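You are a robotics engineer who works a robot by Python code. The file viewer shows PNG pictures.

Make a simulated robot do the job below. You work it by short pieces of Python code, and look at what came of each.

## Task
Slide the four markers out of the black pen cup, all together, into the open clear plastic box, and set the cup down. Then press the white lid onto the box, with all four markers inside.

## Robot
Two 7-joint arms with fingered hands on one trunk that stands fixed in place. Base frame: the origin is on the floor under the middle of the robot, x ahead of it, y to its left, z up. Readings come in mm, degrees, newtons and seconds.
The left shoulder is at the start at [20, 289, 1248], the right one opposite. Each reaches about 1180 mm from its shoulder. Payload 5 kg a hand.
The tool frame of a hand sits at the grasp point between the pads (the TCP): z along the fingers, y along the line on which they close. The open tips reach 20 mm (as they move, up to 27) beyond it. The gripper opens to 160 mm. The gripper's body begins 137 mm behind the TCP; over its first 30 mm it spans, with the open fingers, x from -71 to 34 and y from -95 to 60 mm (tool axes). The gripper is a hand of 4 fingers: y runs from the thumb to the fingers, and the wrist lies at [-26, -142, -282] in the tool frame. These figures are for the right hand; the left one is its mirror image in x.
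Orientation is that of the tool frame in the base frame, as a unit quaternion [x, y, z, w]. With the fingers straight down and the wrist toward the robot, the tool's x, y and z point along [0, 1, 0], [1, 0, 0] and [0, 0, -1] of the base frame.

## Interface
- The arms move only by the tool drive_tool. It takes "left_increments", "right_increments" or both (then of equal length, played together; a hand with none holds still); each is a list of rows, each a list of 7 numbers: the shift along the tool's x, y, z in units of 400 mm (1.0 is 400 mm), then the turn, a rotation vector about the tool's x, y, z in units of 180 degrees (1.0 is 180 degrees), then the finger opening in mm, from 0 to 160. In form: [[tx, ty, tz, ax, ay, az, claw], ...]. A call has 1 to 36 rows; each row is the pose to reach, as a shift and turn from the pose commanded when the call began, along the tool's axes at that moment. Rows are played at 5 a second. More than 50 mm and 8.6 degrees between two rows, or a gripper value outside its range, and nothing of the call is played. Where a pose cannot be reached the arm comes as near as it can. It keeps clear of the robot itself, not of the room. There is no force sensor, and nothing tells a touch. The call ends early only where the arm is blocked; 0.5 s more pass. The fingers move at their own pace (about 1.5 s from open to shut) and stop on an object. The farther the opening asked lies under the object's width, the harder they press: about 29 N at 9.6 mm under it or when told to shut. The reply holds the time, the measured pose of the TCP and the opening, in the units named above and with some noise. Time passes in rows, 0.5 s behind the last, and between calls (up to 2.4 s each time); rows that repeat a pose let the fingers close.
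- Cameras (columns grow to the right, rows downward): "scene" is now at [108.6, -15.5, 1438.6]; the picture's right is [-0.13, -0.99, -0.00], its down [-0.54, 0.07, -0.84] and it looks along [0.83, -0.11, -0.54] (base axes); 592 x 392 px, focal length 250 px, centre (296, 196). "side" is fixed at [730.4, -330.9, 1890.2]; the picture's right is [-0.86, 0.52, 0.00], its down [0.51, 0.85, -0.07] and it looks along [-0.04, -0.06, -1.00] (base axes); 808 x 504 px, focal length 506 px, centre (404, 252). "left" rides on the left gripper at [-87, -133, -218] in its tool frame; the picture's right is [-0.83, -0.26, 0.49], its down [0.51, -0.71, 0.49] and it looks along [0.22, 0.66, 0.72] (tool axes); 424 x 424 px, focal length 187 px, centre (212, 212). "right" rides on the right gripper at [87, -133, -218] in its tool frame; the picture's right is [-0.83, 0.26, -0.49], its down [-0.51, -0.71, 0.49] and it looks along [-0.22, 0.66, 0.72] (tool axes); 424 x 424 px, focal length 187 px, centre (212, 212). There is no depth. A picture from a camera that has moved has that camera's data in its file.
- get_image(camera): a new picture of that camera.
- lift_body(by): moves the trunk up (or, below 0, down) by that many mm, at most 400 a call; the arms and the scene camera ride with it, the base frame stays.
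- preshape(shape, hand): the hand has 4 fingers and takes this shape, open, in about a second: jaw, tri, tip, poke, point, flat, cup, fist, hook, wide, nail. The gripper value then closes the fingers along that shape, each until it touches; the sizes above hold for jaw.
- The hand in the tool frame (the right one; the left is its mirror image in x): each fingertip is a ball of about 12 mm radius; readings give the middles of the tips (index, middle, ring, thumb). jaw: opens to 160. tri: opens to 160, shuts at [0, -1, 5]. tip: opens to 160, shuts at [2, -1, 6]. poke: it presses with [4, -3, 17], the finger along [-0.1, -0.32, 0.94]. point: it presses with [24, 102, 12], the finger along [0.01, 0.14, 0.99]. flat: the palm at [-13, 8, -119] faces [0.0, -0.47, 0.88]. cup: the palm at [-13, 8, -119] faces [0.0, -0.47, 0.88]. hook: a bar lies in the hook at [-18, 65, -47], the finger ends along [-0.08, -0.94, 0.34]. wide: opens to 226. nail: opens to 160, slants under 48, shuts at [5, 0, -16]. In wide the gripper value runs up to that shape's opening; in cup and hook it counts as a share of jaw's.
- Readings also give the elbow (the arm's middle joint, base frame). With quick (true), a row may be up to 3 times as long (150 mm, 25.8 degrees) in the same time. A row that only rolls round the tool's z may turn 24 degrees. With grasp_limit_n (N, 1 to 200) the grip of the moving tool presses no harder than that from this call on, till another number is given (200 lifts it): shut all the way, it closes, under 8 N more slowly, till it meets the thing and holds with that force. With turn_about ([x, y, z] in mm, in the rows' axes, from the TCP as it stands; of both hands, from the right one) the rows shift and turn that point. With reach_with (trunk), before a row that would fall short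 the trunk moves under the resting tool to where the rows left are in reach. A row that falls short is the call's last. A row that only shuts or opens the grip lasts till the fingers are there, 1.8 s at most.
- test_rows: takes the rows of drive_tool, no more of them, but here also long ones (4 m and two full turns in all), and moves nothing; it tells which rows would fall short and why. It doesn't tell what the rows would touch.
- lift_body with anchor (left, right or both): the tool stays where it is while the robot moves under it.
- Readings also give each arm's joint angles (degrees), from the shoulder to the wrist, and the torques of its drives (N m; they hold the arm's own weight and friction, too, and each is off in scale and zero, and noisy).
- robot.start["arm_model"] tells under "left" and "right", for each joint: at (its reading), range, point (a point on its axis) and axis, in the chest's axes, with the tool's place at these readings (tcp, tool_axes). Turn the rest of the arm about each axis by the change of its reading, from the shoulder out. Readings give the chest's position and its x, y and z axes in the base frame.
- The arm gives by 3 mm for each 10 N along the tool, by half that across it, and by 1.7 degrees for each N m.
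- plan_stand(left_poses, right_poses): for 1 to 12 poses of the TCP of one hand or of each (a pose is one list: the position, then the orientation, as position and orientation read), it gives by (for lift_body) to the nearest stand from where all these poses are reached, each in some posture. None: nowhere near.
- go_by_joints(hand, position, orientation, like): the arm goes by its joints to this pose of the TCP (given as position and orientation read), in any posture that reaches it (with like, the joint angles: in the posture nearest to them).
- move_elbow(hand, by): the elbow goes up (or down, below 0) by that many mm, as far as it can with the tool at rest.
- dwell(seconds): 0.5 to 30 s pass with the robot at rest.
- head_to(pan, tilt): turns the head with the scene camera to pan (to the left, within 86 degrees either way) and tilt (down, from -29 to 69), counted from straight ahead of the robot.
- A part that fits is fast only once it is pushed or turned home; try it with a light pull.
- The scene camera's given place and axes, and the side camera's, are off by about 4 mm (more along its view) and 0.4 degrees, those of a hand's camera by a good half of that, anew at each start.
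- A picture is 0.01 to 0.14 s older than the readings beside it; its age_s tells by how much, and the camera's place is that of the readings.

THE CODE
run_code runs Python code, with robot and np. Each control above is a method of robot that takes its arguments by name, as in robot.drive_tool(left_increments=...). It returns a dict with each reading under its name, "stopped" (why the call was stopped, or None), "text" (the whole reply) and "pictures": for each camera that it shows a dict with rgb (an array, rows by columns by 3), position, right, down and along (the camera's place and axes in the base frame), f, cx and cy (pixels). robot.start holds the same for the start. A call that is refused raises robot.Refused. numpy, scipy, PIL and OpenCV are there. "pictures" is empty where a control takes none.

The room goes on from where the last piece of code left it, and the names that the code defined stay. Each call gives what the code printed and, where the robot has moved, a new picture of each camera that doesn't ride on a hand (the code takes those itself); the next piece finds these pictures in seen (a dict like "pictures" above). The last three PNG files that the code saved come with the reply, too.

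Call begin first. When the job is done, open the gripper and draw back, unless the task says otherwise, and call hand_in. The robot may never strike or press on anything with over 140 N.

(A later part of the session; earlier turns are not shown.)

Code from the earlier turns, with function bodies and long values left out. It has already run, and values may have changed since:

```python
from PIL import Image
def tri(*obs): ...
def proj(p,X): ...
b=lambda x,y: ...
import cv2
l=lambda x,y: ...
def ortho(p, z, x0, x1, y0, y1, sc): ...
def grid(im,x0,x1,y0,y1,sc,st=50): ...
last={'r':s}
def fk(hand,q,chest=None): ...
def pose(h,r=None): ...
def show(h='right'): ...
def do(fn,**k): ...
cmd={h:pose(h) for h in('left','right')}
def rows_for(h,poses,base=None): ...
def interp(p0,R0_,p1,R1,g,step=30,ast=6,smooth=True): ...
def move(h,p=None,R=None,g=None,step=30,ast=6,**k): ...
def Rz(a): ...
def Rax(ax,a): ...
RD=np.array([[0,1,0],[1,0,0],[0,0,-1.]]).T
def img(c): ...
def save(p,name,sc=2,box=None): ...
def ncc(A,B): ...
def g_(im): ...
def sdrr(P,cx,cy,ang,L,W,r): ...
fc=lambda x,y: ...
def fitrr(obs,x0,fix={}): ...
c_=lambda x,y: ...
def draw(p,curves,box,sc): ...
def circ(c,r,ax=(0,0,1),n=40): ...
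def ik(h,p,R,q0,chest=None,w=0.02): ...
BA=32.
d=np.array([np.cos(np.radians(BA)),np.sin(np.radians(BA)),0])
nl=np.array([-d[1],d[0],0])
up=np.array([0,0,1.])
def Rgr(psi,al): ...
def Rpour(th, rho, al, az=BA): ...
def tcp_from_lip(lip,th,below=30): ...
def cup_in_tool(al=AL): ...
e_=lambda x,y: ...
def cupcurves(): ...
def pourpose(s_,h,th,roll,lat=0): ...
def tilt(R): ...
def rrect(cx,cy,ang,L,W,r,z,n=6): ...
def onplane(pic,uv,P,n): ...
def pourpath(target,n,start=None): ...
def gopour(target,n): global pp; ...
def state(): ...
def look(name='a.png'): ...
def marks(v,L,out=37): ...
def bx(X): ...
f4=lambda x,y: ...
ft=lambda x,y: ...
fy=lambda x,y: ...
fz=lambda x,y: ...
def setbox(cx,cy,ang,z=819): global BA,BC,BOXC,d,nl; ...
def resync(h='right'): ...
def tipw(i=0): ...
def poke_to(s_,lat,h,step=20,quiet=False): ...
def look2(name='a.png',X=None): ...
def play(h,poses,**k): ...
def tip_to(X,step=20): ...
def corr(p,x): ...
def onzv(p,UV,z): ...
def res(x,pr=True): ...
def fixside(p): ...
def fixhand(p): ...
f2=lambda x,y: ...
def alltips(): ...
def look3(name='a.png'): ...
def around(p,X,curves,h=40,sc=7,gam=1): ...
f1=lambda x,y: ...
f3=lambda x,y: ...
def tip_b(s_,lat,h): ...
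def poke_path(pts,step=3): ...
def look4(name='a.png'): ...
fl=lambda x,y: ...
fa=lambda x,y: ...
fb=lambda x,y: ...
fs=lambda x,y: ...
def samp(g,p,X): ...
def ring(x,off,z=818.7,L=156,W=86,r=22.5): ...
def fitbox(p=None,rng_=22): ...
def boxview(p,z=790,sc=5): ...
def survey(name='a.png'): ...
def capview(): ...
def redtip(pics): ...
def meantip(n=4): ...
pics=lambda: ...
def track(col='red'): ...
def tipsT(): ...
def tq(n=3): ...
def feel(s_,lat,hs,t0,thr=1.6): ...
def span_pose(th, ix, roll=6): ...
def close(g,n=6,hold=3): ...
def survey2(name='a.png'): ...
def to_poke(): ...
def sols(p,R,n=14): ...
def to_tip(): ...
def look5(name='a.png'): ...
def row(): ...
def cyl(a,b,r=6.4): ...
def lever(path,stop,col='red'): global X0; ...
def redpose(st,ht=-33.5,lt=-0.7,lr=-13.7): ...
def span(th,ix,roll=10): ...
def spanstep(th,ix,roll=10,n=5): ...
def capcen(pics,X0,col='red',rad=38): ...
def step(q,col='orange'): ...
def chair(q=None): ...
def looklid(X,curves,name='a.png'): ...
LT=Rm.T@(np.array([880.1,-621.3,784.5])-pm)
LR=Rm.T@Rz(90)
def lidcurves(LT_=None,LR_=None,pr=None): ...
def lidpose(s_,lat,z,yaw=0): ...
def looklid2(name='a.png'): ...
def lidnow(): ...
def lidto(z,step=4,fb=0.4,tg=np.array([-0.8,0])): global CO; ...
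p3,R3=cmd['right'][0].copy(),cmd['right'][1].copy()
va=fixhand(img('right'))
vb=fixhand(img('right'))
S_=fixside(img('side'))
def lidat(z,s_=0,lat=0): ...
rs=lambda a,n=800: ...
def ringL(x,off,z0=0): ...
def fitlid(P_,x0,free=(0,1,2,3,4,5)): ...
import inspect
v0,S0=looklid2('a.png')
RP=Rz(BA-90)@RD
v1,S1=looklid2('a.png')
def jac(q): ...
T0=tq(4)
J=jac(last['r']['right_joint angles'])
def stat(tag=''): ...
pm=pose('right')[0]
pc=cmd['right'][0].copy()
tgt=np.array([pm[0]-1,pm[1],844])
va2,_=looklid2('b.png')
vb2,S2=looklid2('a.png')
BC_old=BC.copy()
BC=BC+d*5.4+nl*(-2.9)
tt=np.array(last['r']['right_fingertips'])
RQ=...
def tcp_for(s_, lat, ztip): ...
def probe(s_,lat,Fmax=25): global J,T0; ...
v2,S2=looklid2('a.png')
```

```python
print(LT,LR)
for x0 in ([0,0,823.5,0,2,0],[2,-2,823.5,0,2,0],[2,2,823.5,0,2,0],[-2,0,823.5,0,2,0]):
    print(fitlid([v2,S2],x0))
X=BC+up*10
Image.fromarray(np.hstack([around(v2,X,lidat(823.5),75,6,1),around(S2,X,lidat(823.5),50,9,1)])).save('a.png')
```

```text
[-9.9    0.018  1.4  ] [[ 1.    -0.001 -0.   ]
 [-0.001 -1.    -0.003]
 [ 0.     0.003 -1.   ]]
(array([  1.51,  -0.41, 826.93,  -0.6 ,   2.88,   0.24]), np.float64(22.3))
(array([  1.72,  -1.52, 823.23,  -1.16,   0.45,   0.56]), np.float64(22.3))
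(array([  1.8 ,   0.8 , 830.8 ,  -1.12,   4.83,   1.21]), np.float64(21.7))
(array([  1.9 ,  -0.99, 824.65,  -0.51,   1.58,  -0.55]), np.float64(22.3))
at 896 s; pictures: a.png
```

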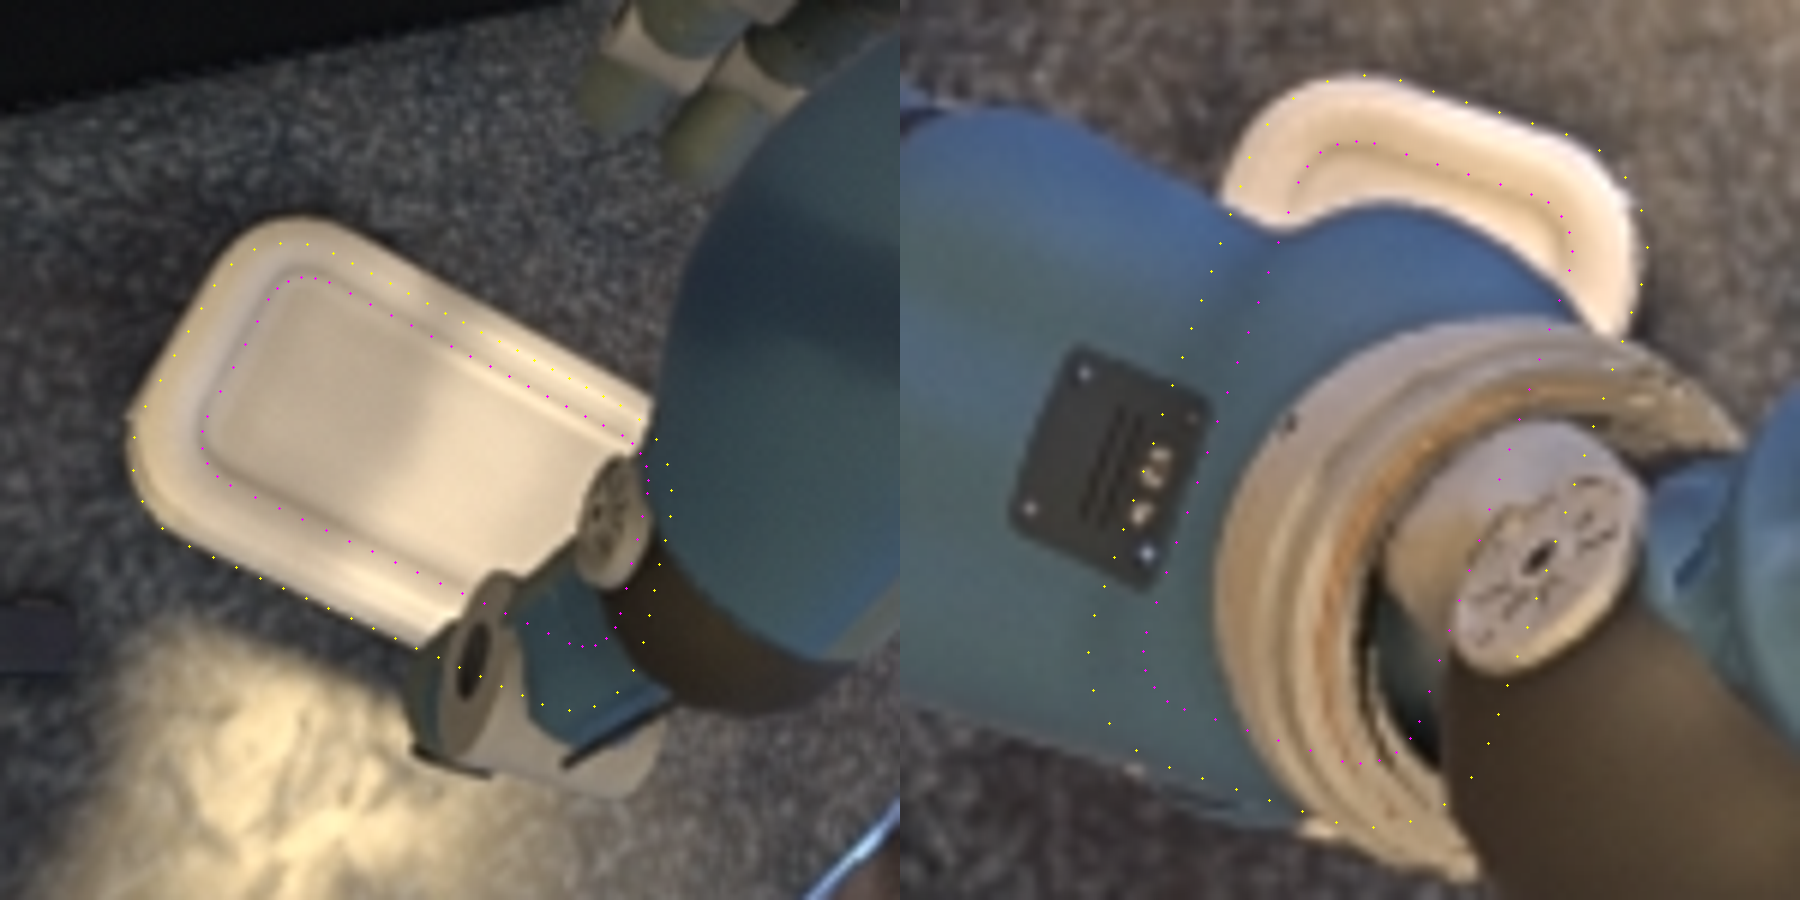

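```python
BC=BC+d*1.8+nl*(-1.0);BA=BA-0.6
d=np.array([np.cos(np.radians(BA)),np.sin(np.radians(BA)),0]);nl=np.array([-d[1],d[0],0])
RG=Rz(BA-90)@RD
PG=BC+d*4;PG[2]=826.5
move('right',PG+up*45,RG,g=128,step=20)
move('right',PG,RG,g=124,step=8)
print([bx(t) for t in alltips()], last['r']['right_joint angles'],chair())
for g in (112,104,98,90): close(g,8)
print([bx(t) for t in alltips()])
vg0=fixhand(img('right'));Lg0=img('left');Cg0=img('scene');Tg0=tq(4)
X=BC+up*-10
Image.fromarray(np.hstack([cv2.resize(around(vg0,X,[],100,4,1),(650,650)),cv2.resize(around(Lg0,X,[],36,10,.8),(650,650)),cv2.resize(around(Cg0,X,[],36,10,.8),(650,650))])).save('a.png')
```

```text
err [-0.652  0.05  -0.4  ] [0.282 0.228 0.238]
err [-0.452 -0.15  -1.1  ] [ 0.242  0.335 -0.124]
[array([ 13. , -74.2,   0.5]), array([-16.1, -73.4,  -0.7]), array([-44.9, -74.5,   4.8]), array([ 4.3, 76.3,  2.2])] [100.2, -2.2, -13.5, 41.4, -24.4, -37.3, 68.7] 155
g 112 111.6 [array([ 12.8, -67.3,   0.8]), array([ 3.7, 70.3,  1.5])]
g 104 103.6 [array([ 14.3, -64.3,   1.7]), array([ 4.3, 65.2,  1.9])]
g 98 98.1 [array([ 15.7, -61.6,   1. ]), array([ 4.7, 62.1,  3. ])]
g 90 93.4 [array([ 15.1, -58. ,   1. ]), array([ 5.2, 60.5,  3.3])]
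[array([ 15.1, -58. ,   1. ]), array([-15. , -59.4,   1.7]), array([-44.1, -59.6,   6.7]), array([ 5.2, 60.5,  3.3])]
at 907 s; pictures: scene, side, a.png
```

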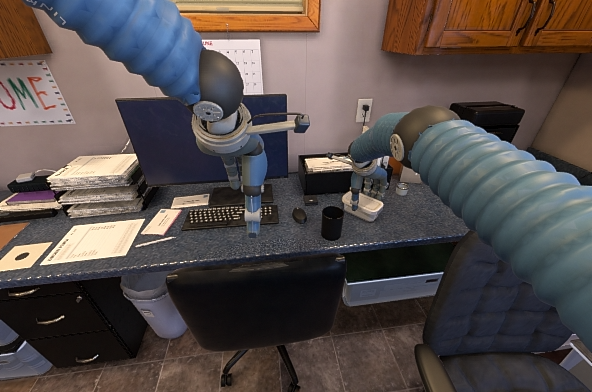

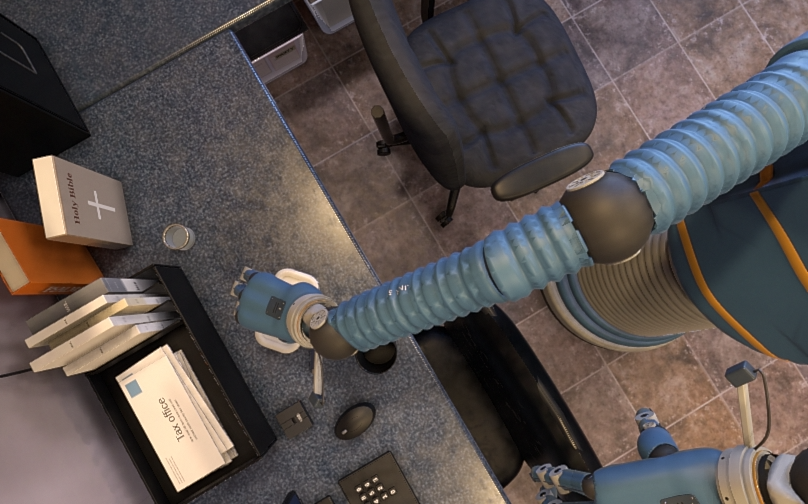

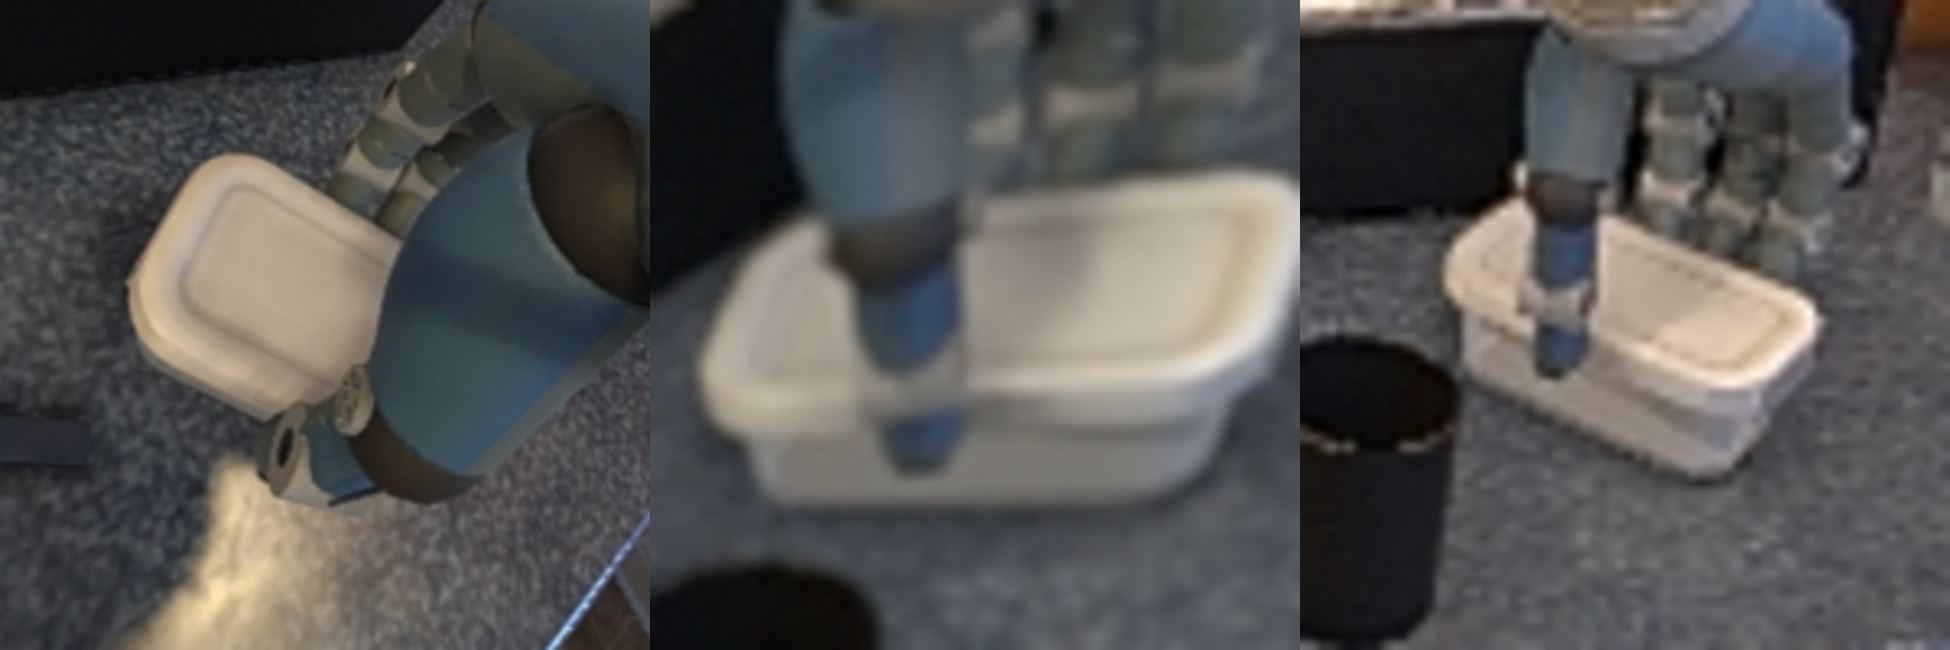

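```python
play('right',[(PG+up*h_,RG,90) for h_ in (1,2,3.5,5,6.5,8,9,9)])
Tg1=tq(4);print(np.round(Tg1-Tg0,2),last['r']['right_finger_gap'],bx(pose('right')[0]))
vg1=fixhand(img('right'));Lg1=img('left');Cg1=img('scene')
X=BC+up*-20
def row3(v,L,C): return np.hstack([cv2.resize(around(v,X,[],100,4,1),(650,650)),cv2.resize(around(L,X,[],40,10,.8),(650,650)),cv2.resize(around(C,X,[],36,10,.8),(650,650))])
Image.fromarray(np.vstack([row3(vg0,Lg0,Cg0),row3(vg1,Lg1,Cg1)])).save('a.png')
def prof(L,s_):
    P=np.array([BC+d*s_+nl*36+up*(z-819) for z in np.arange(745,835,3.)])
    return samp(cv2.cvtColor(L['rgb'],cv2.COLOR_RGB2GRAY).astype(float),L,P).round()
print(np.arange(745,835,3))
for s_ in (-45,-30,40):
    print(s_);print(prof(Lg0,s_).astype(int));print(prof(Lg1,s_).astype(int))
```

```text
[ 1.5  -0.25 -0.48 -0.61 -0.05  0.1   0.15] 93.3 [ 4.1  0.1 15.9]
[745 748 751 754 757 760 763 766 769 772 775 778 781 784 787 790 793 796 799 802 805 808 811 814 817 820 823 826 829 832]
-45
[ 58  53  49  48  51  66  78  88  97 101 102 102 102 101  98  88  89  99 119 128 134 141 151 169 183 182 171 160 165 171]
[ 57  52  49  46  44  39  42  53  77  94 105 111 113 113 114 115 112 104  89  87 100 114 122 125 134 149 167 184 178 166]
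-30
[ 54  52  47  44  47  62  77  88  96 100 101 101 101 101 100  95  91  91 102 108 113 118 136 156 169 168 157 149 149 152]
[ 53  49  46  43  40  37  39  50  75  93 105 110 112 112 111 113 114 112 101  92  90  98 104 110 119 132 153 169 172 164]
40
[ 51  48  44  40  45  54  72  85  96  99  99  99  99 100 100  99 101 107 118 124 127 132 139 145 149 147 142 137 136 138]
[ 49  47  45  42  41  40  40  50  66  87 101 109 109 109 109 110 110 111 110 111 114 124 131 135 140 146 148 146 142 137]
at 911 s; pictures: scene, side, a.png
```

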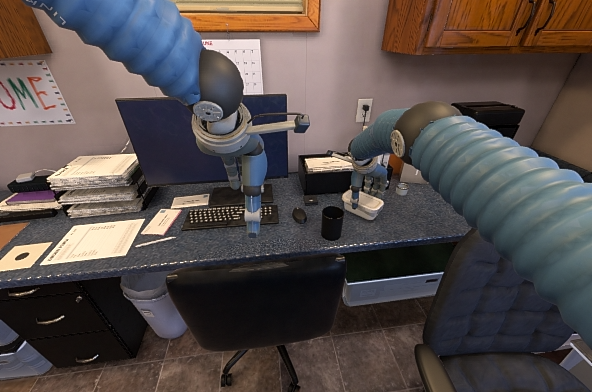

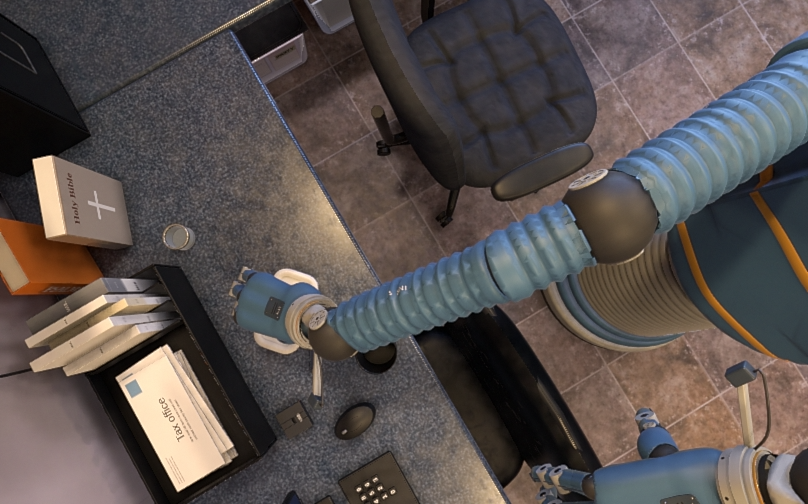

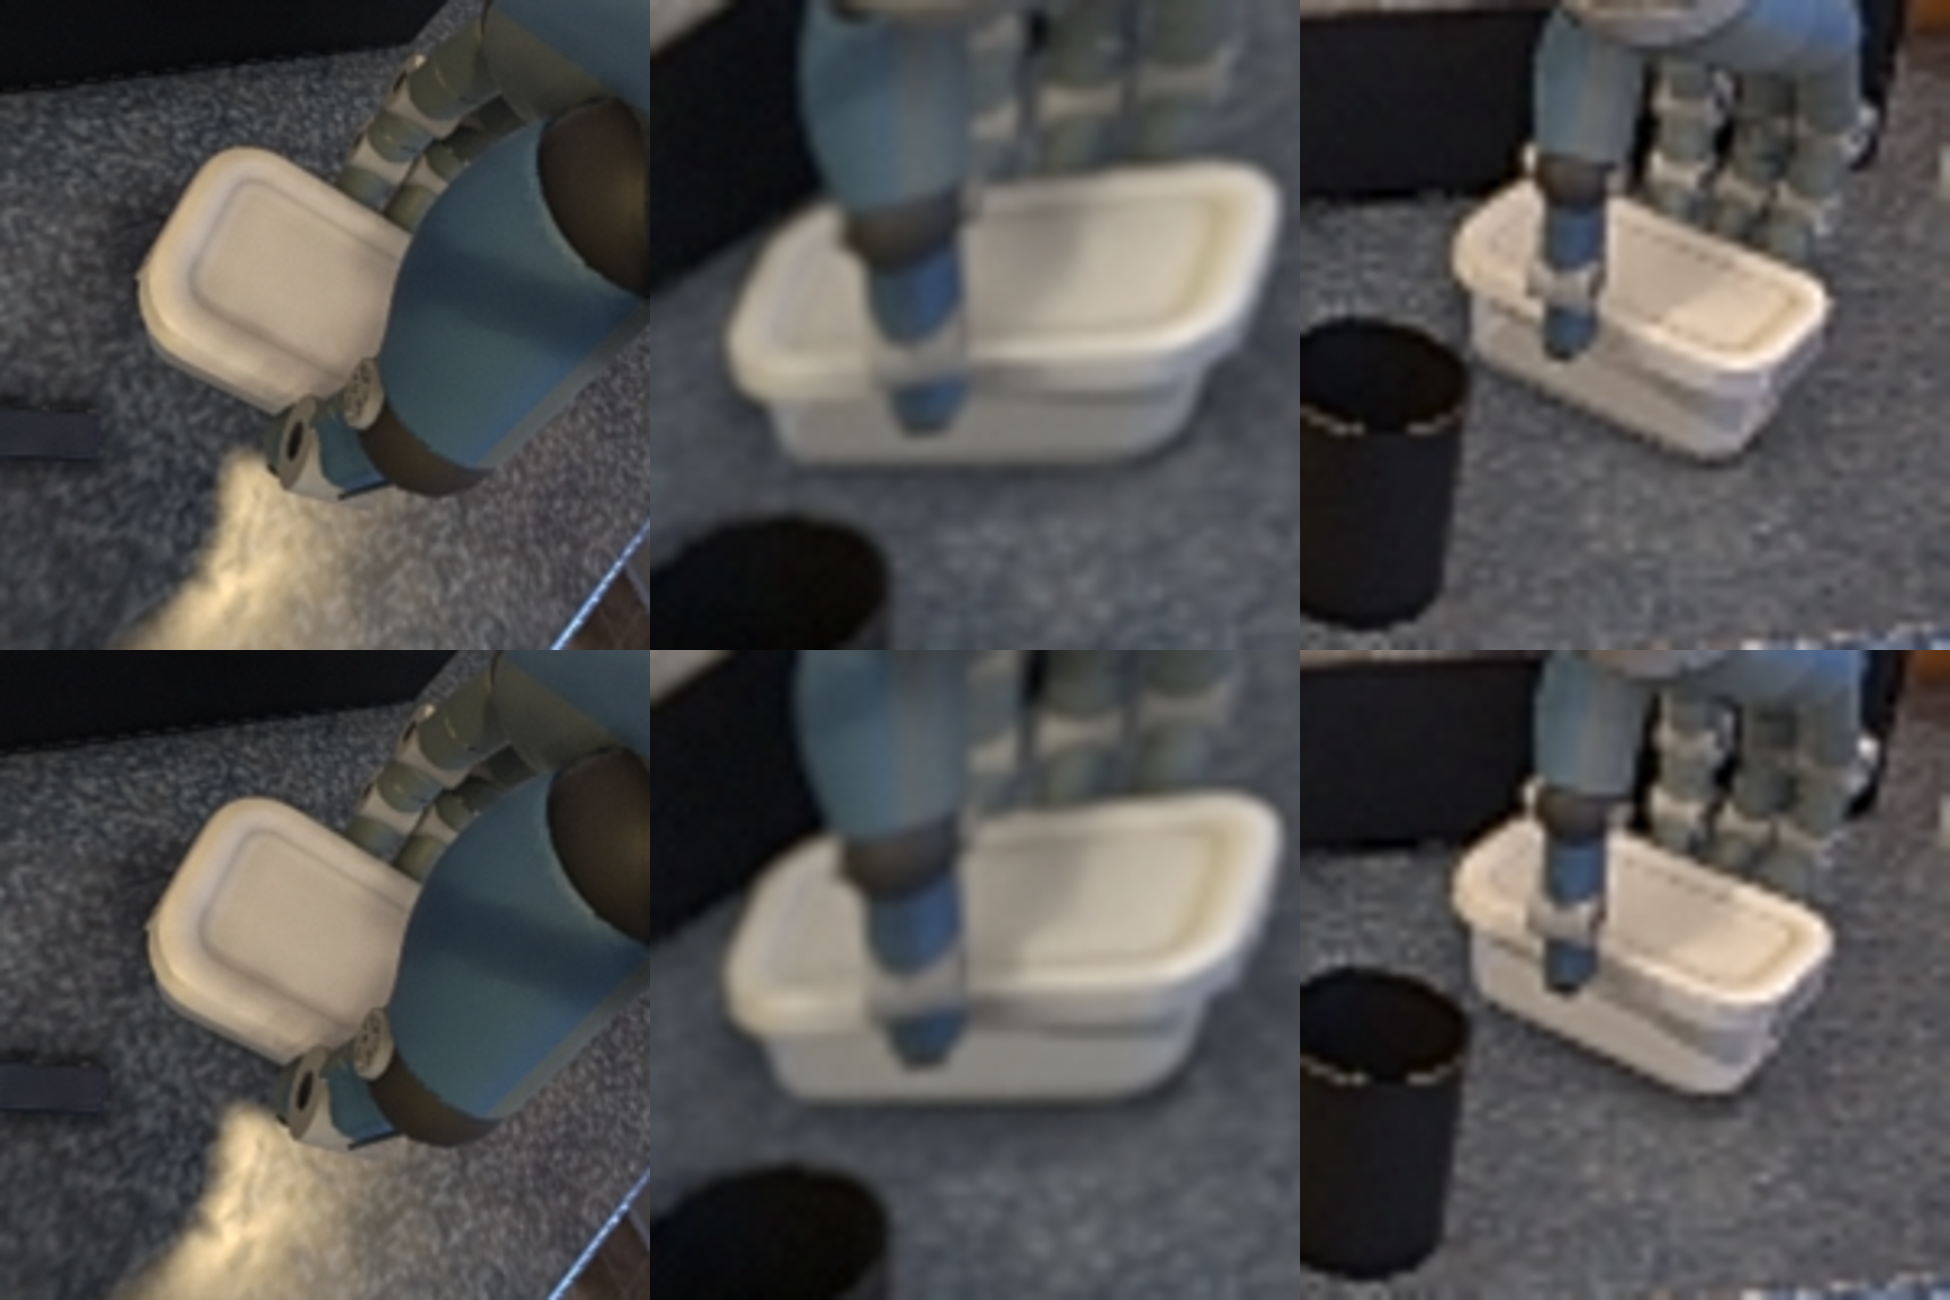

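```python
play('right',[(PG+up*h_,RG,90) for h_ in (8,6.5,5,3.5,2,1,0,-0.7,-0.7)])
print(np.round(tq(3)-Tg0,2),bx(pose('right')[0]))
for g in (98,106,126):
    play('right',[(PG-up*.7,RG,g)]*3)
print(last['r']['right_finger_gap'],[bx(t) for t in alltips()])
move('right',PG+up*40,RG,step=8)
move('right',[p3[0]+4,p3[1],930],R3,step=20)
va3=fixhand(img('right'))
move('right',[880,-600,980],Rz(-10)@Rax([0,-1,0],10)@RD,step=25,ast=5)
vb3,S3=looklid2('a.png')
print(fitlid([va3,vb3,S3],[0,0,823.5,0,2,0]))
print(last['r']['right_joint angles'],chair())
```

```text
[ 0.43  0.33 -0.3   0.25 -0.02 -0.09  0.07] [4.3 0.9 8.3]
126.4 [array([ 15.7, -75. ,   0.4]), array([-15.2, -74.5,   0.3]), array([-45.5, -75.2,   4.9]), array([ 4.4, 77.1,  2. ])]
err [0.648 1.35  0.1  ] [ 0.175  0.188 -0.232]
err [ 1.394 -1.264  0.1  ] [ 0.2    0.015 -0.174]
err [-2.8 -0.3  0.6] [-0.073  0.398  0.055]
(array([ -0.67,   0.3 , 823.71,  -0.07,   2.49,  -0.57]), np.float64(52.8))
[129.3, 32.9, 3.0, 74.9, -46.9, -7.2, 20.2] 157
at 925 s; pictures: scene, side, a.png
```

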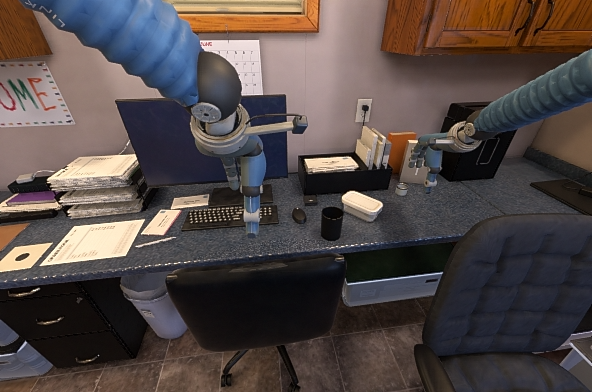

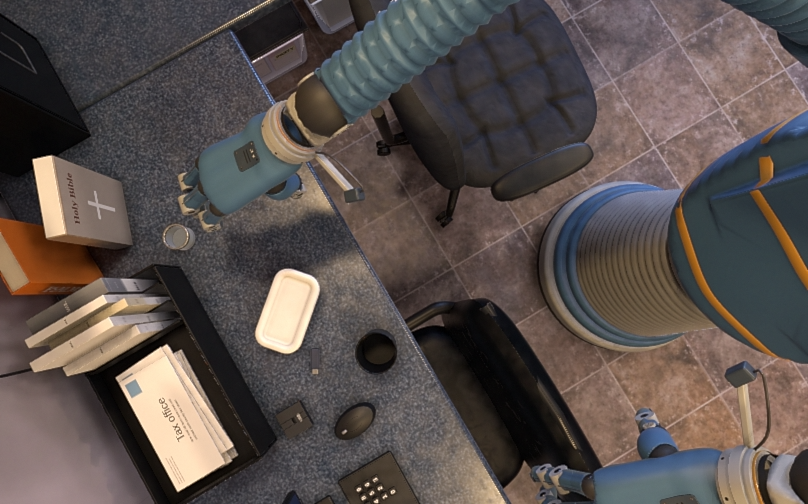

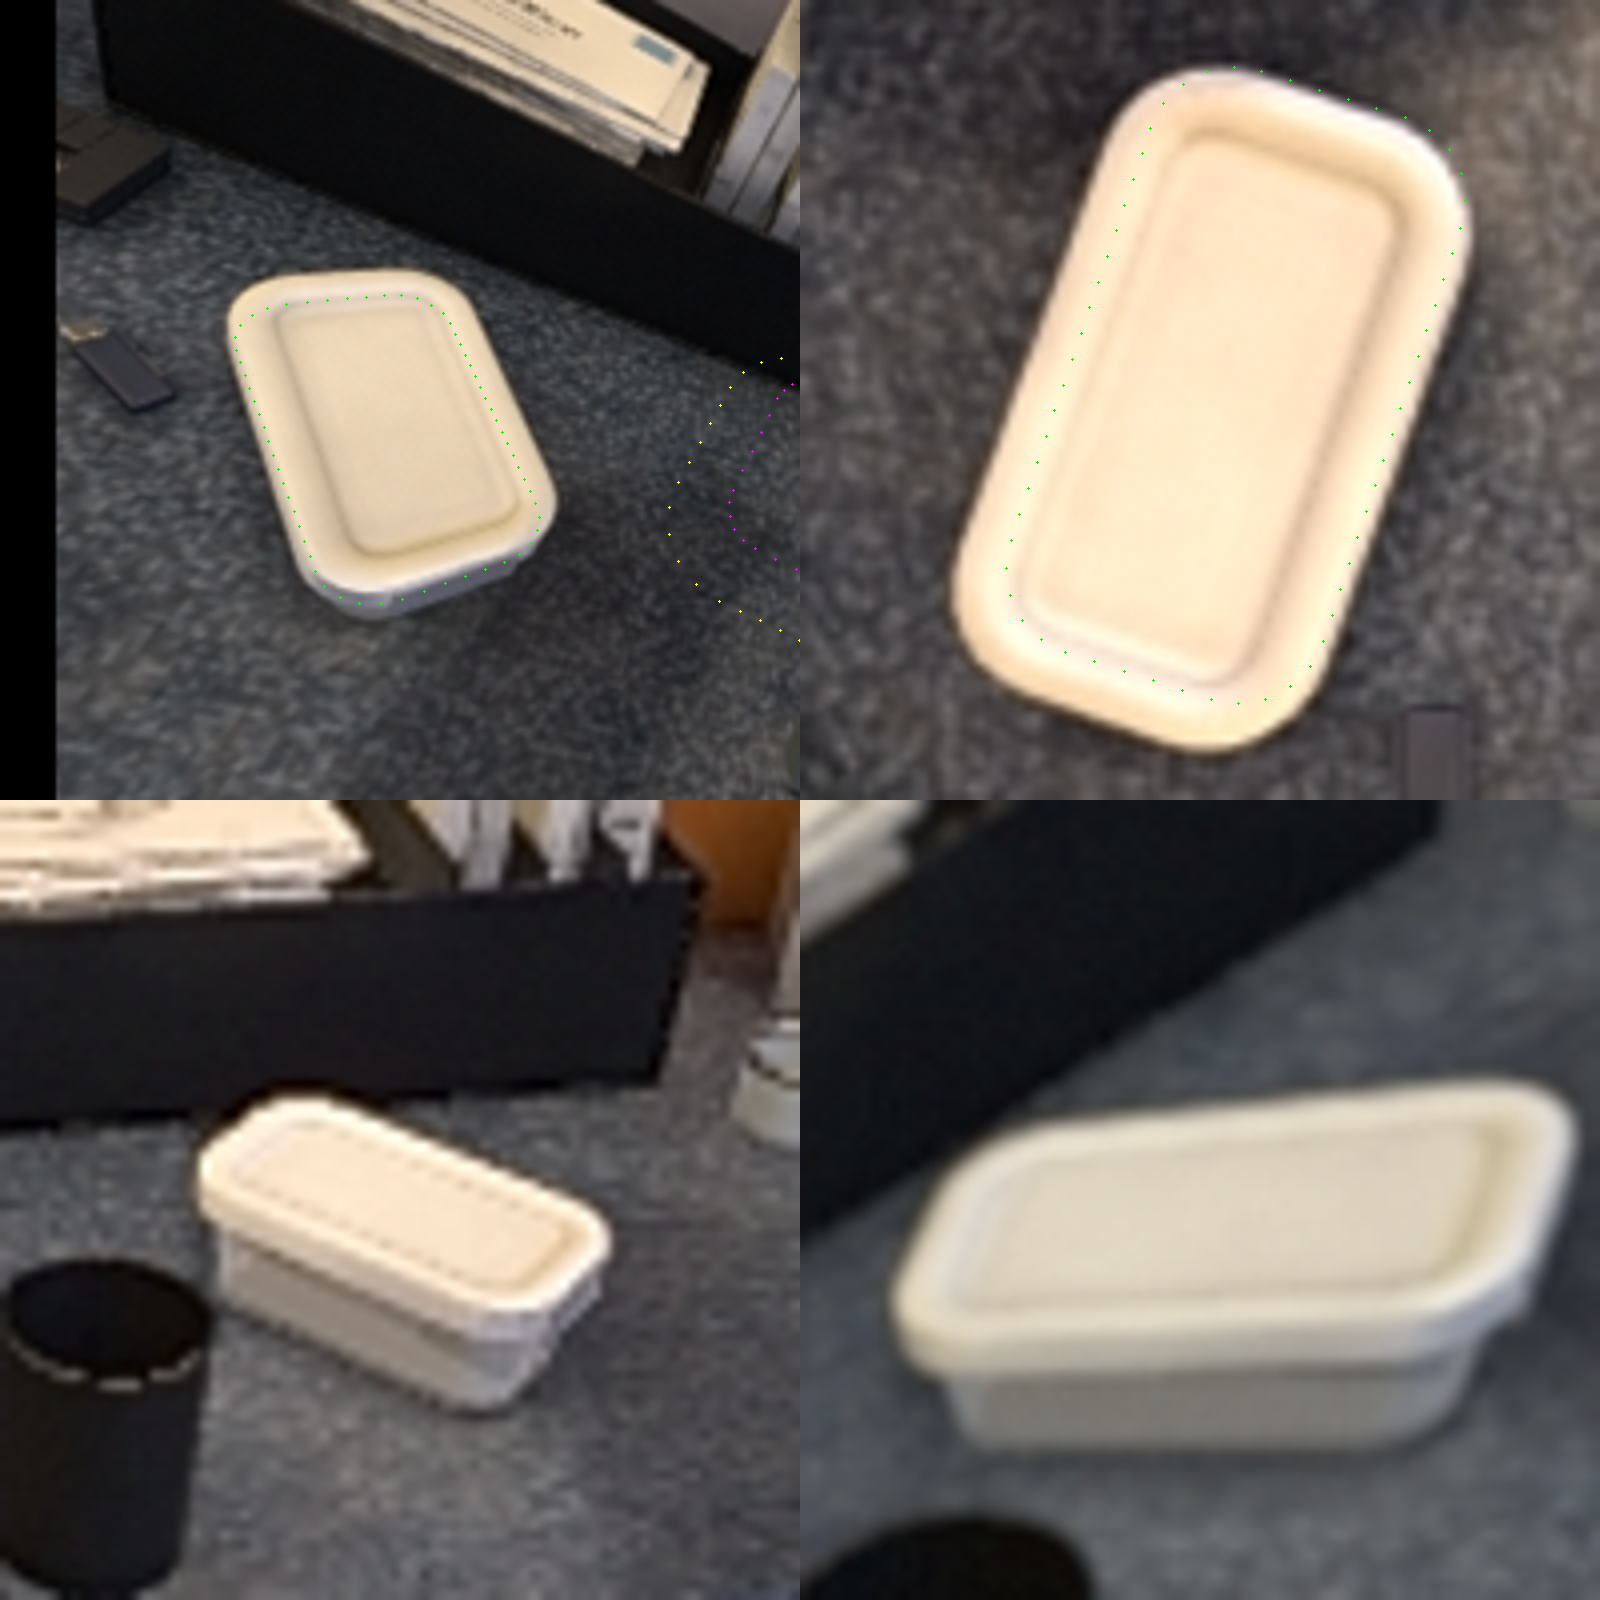

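```python
move('right',[820,-600,1060],g=160,step=25)
do('dwell',seconds=2)
print(last['r']['right_joint angles'],chair(),last['r']['right_position'],last['r']['right_finger_gap'])
Sf=img('side');Cf=img('scene')
s0=robot.start['pictures']['side']['rgb'];c0=robot.start['pictures']['scene']['rgb']
A=np.hstack([s0[100:504,0:480],Sf['rgb'][100:504,0:480]]);Image.fromarray(A).resize((1920,808),Image.LANCZOS).save('a.png')
B=np.vstack([c0[90:300,60:592],Cf['rgb'][90:300,60:592]]);Image.fromarray(B).resize((1596,1260),Image.LANCZOS).save('b.png')
print('box off start',np.linalg.norm(BC[:2]-[965.4,-439.5]))
```

```text
err [-0.4 -2.3 -0.2] [-0.027 -0.011  0.065]
[144.1, 33.2, -3.6, 86.5, -50.8, -8.3, 23.5] 218 [819.4, -601.1, 1060.6] 156.9
box off start 23.298866688830934
at 930 s; pictures: scene, side, a.png, b.png
```

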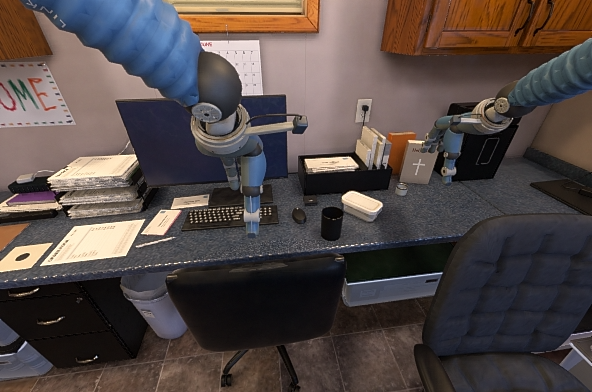

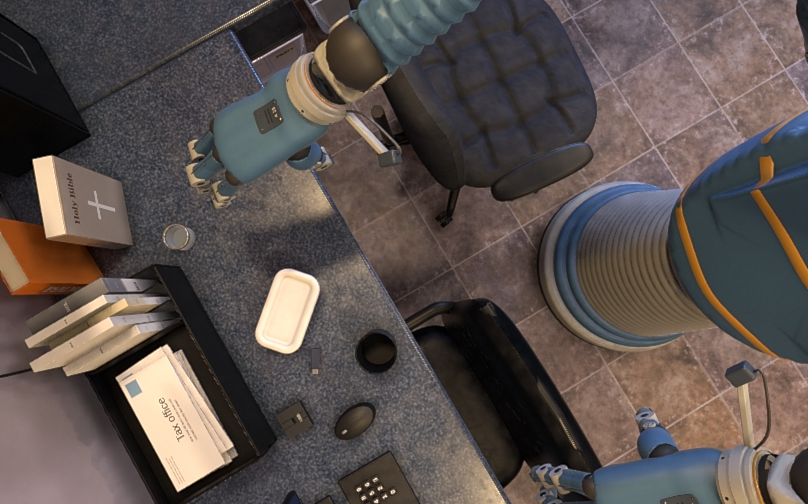

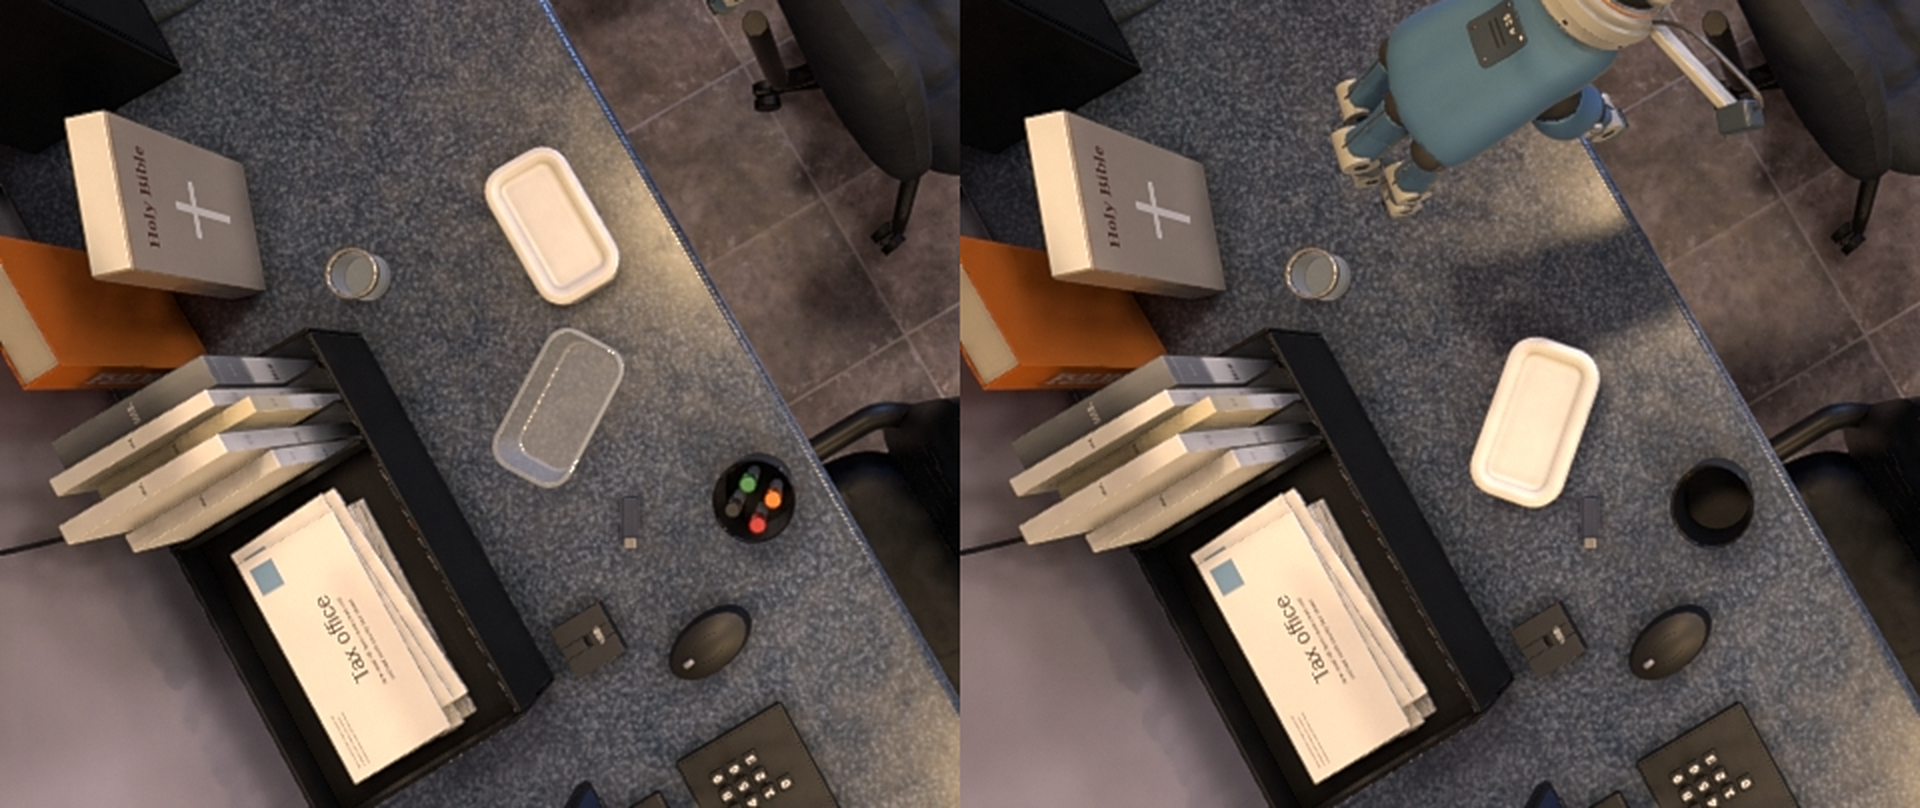

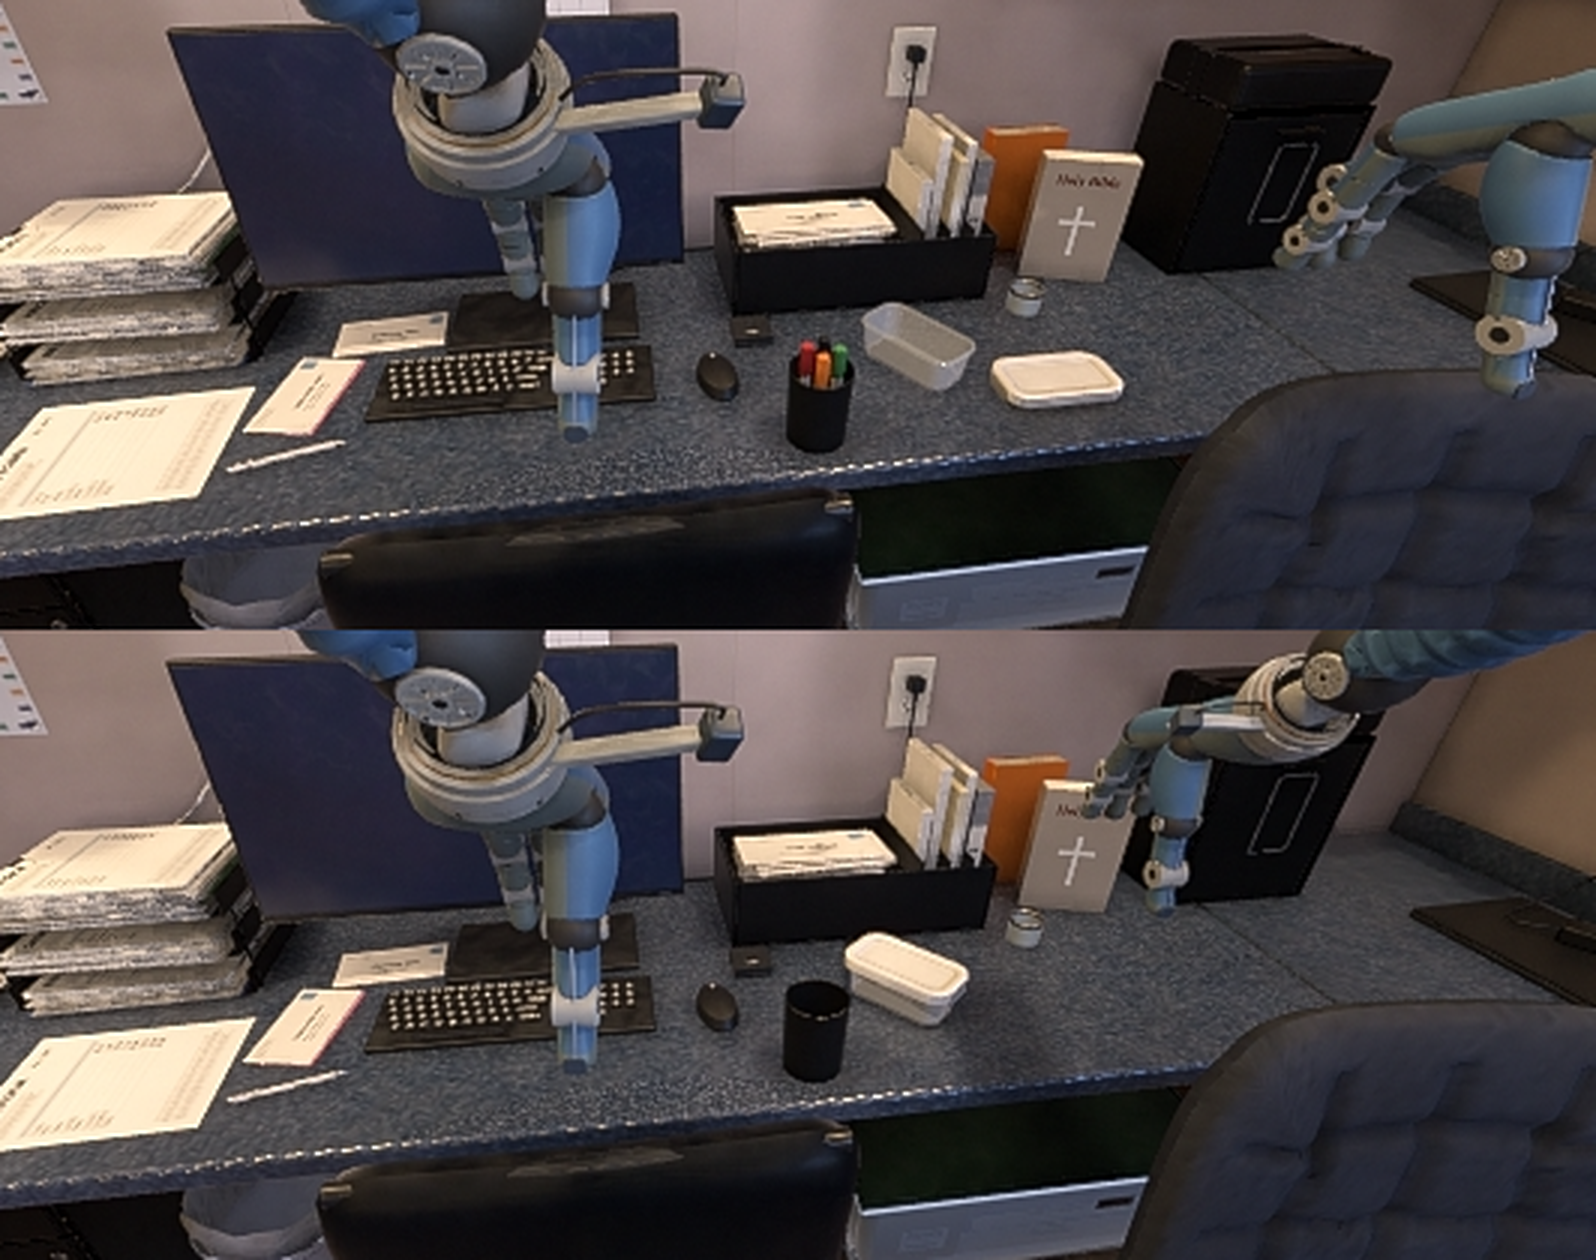

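Request:
hand_in()

```text
Handed in.
```

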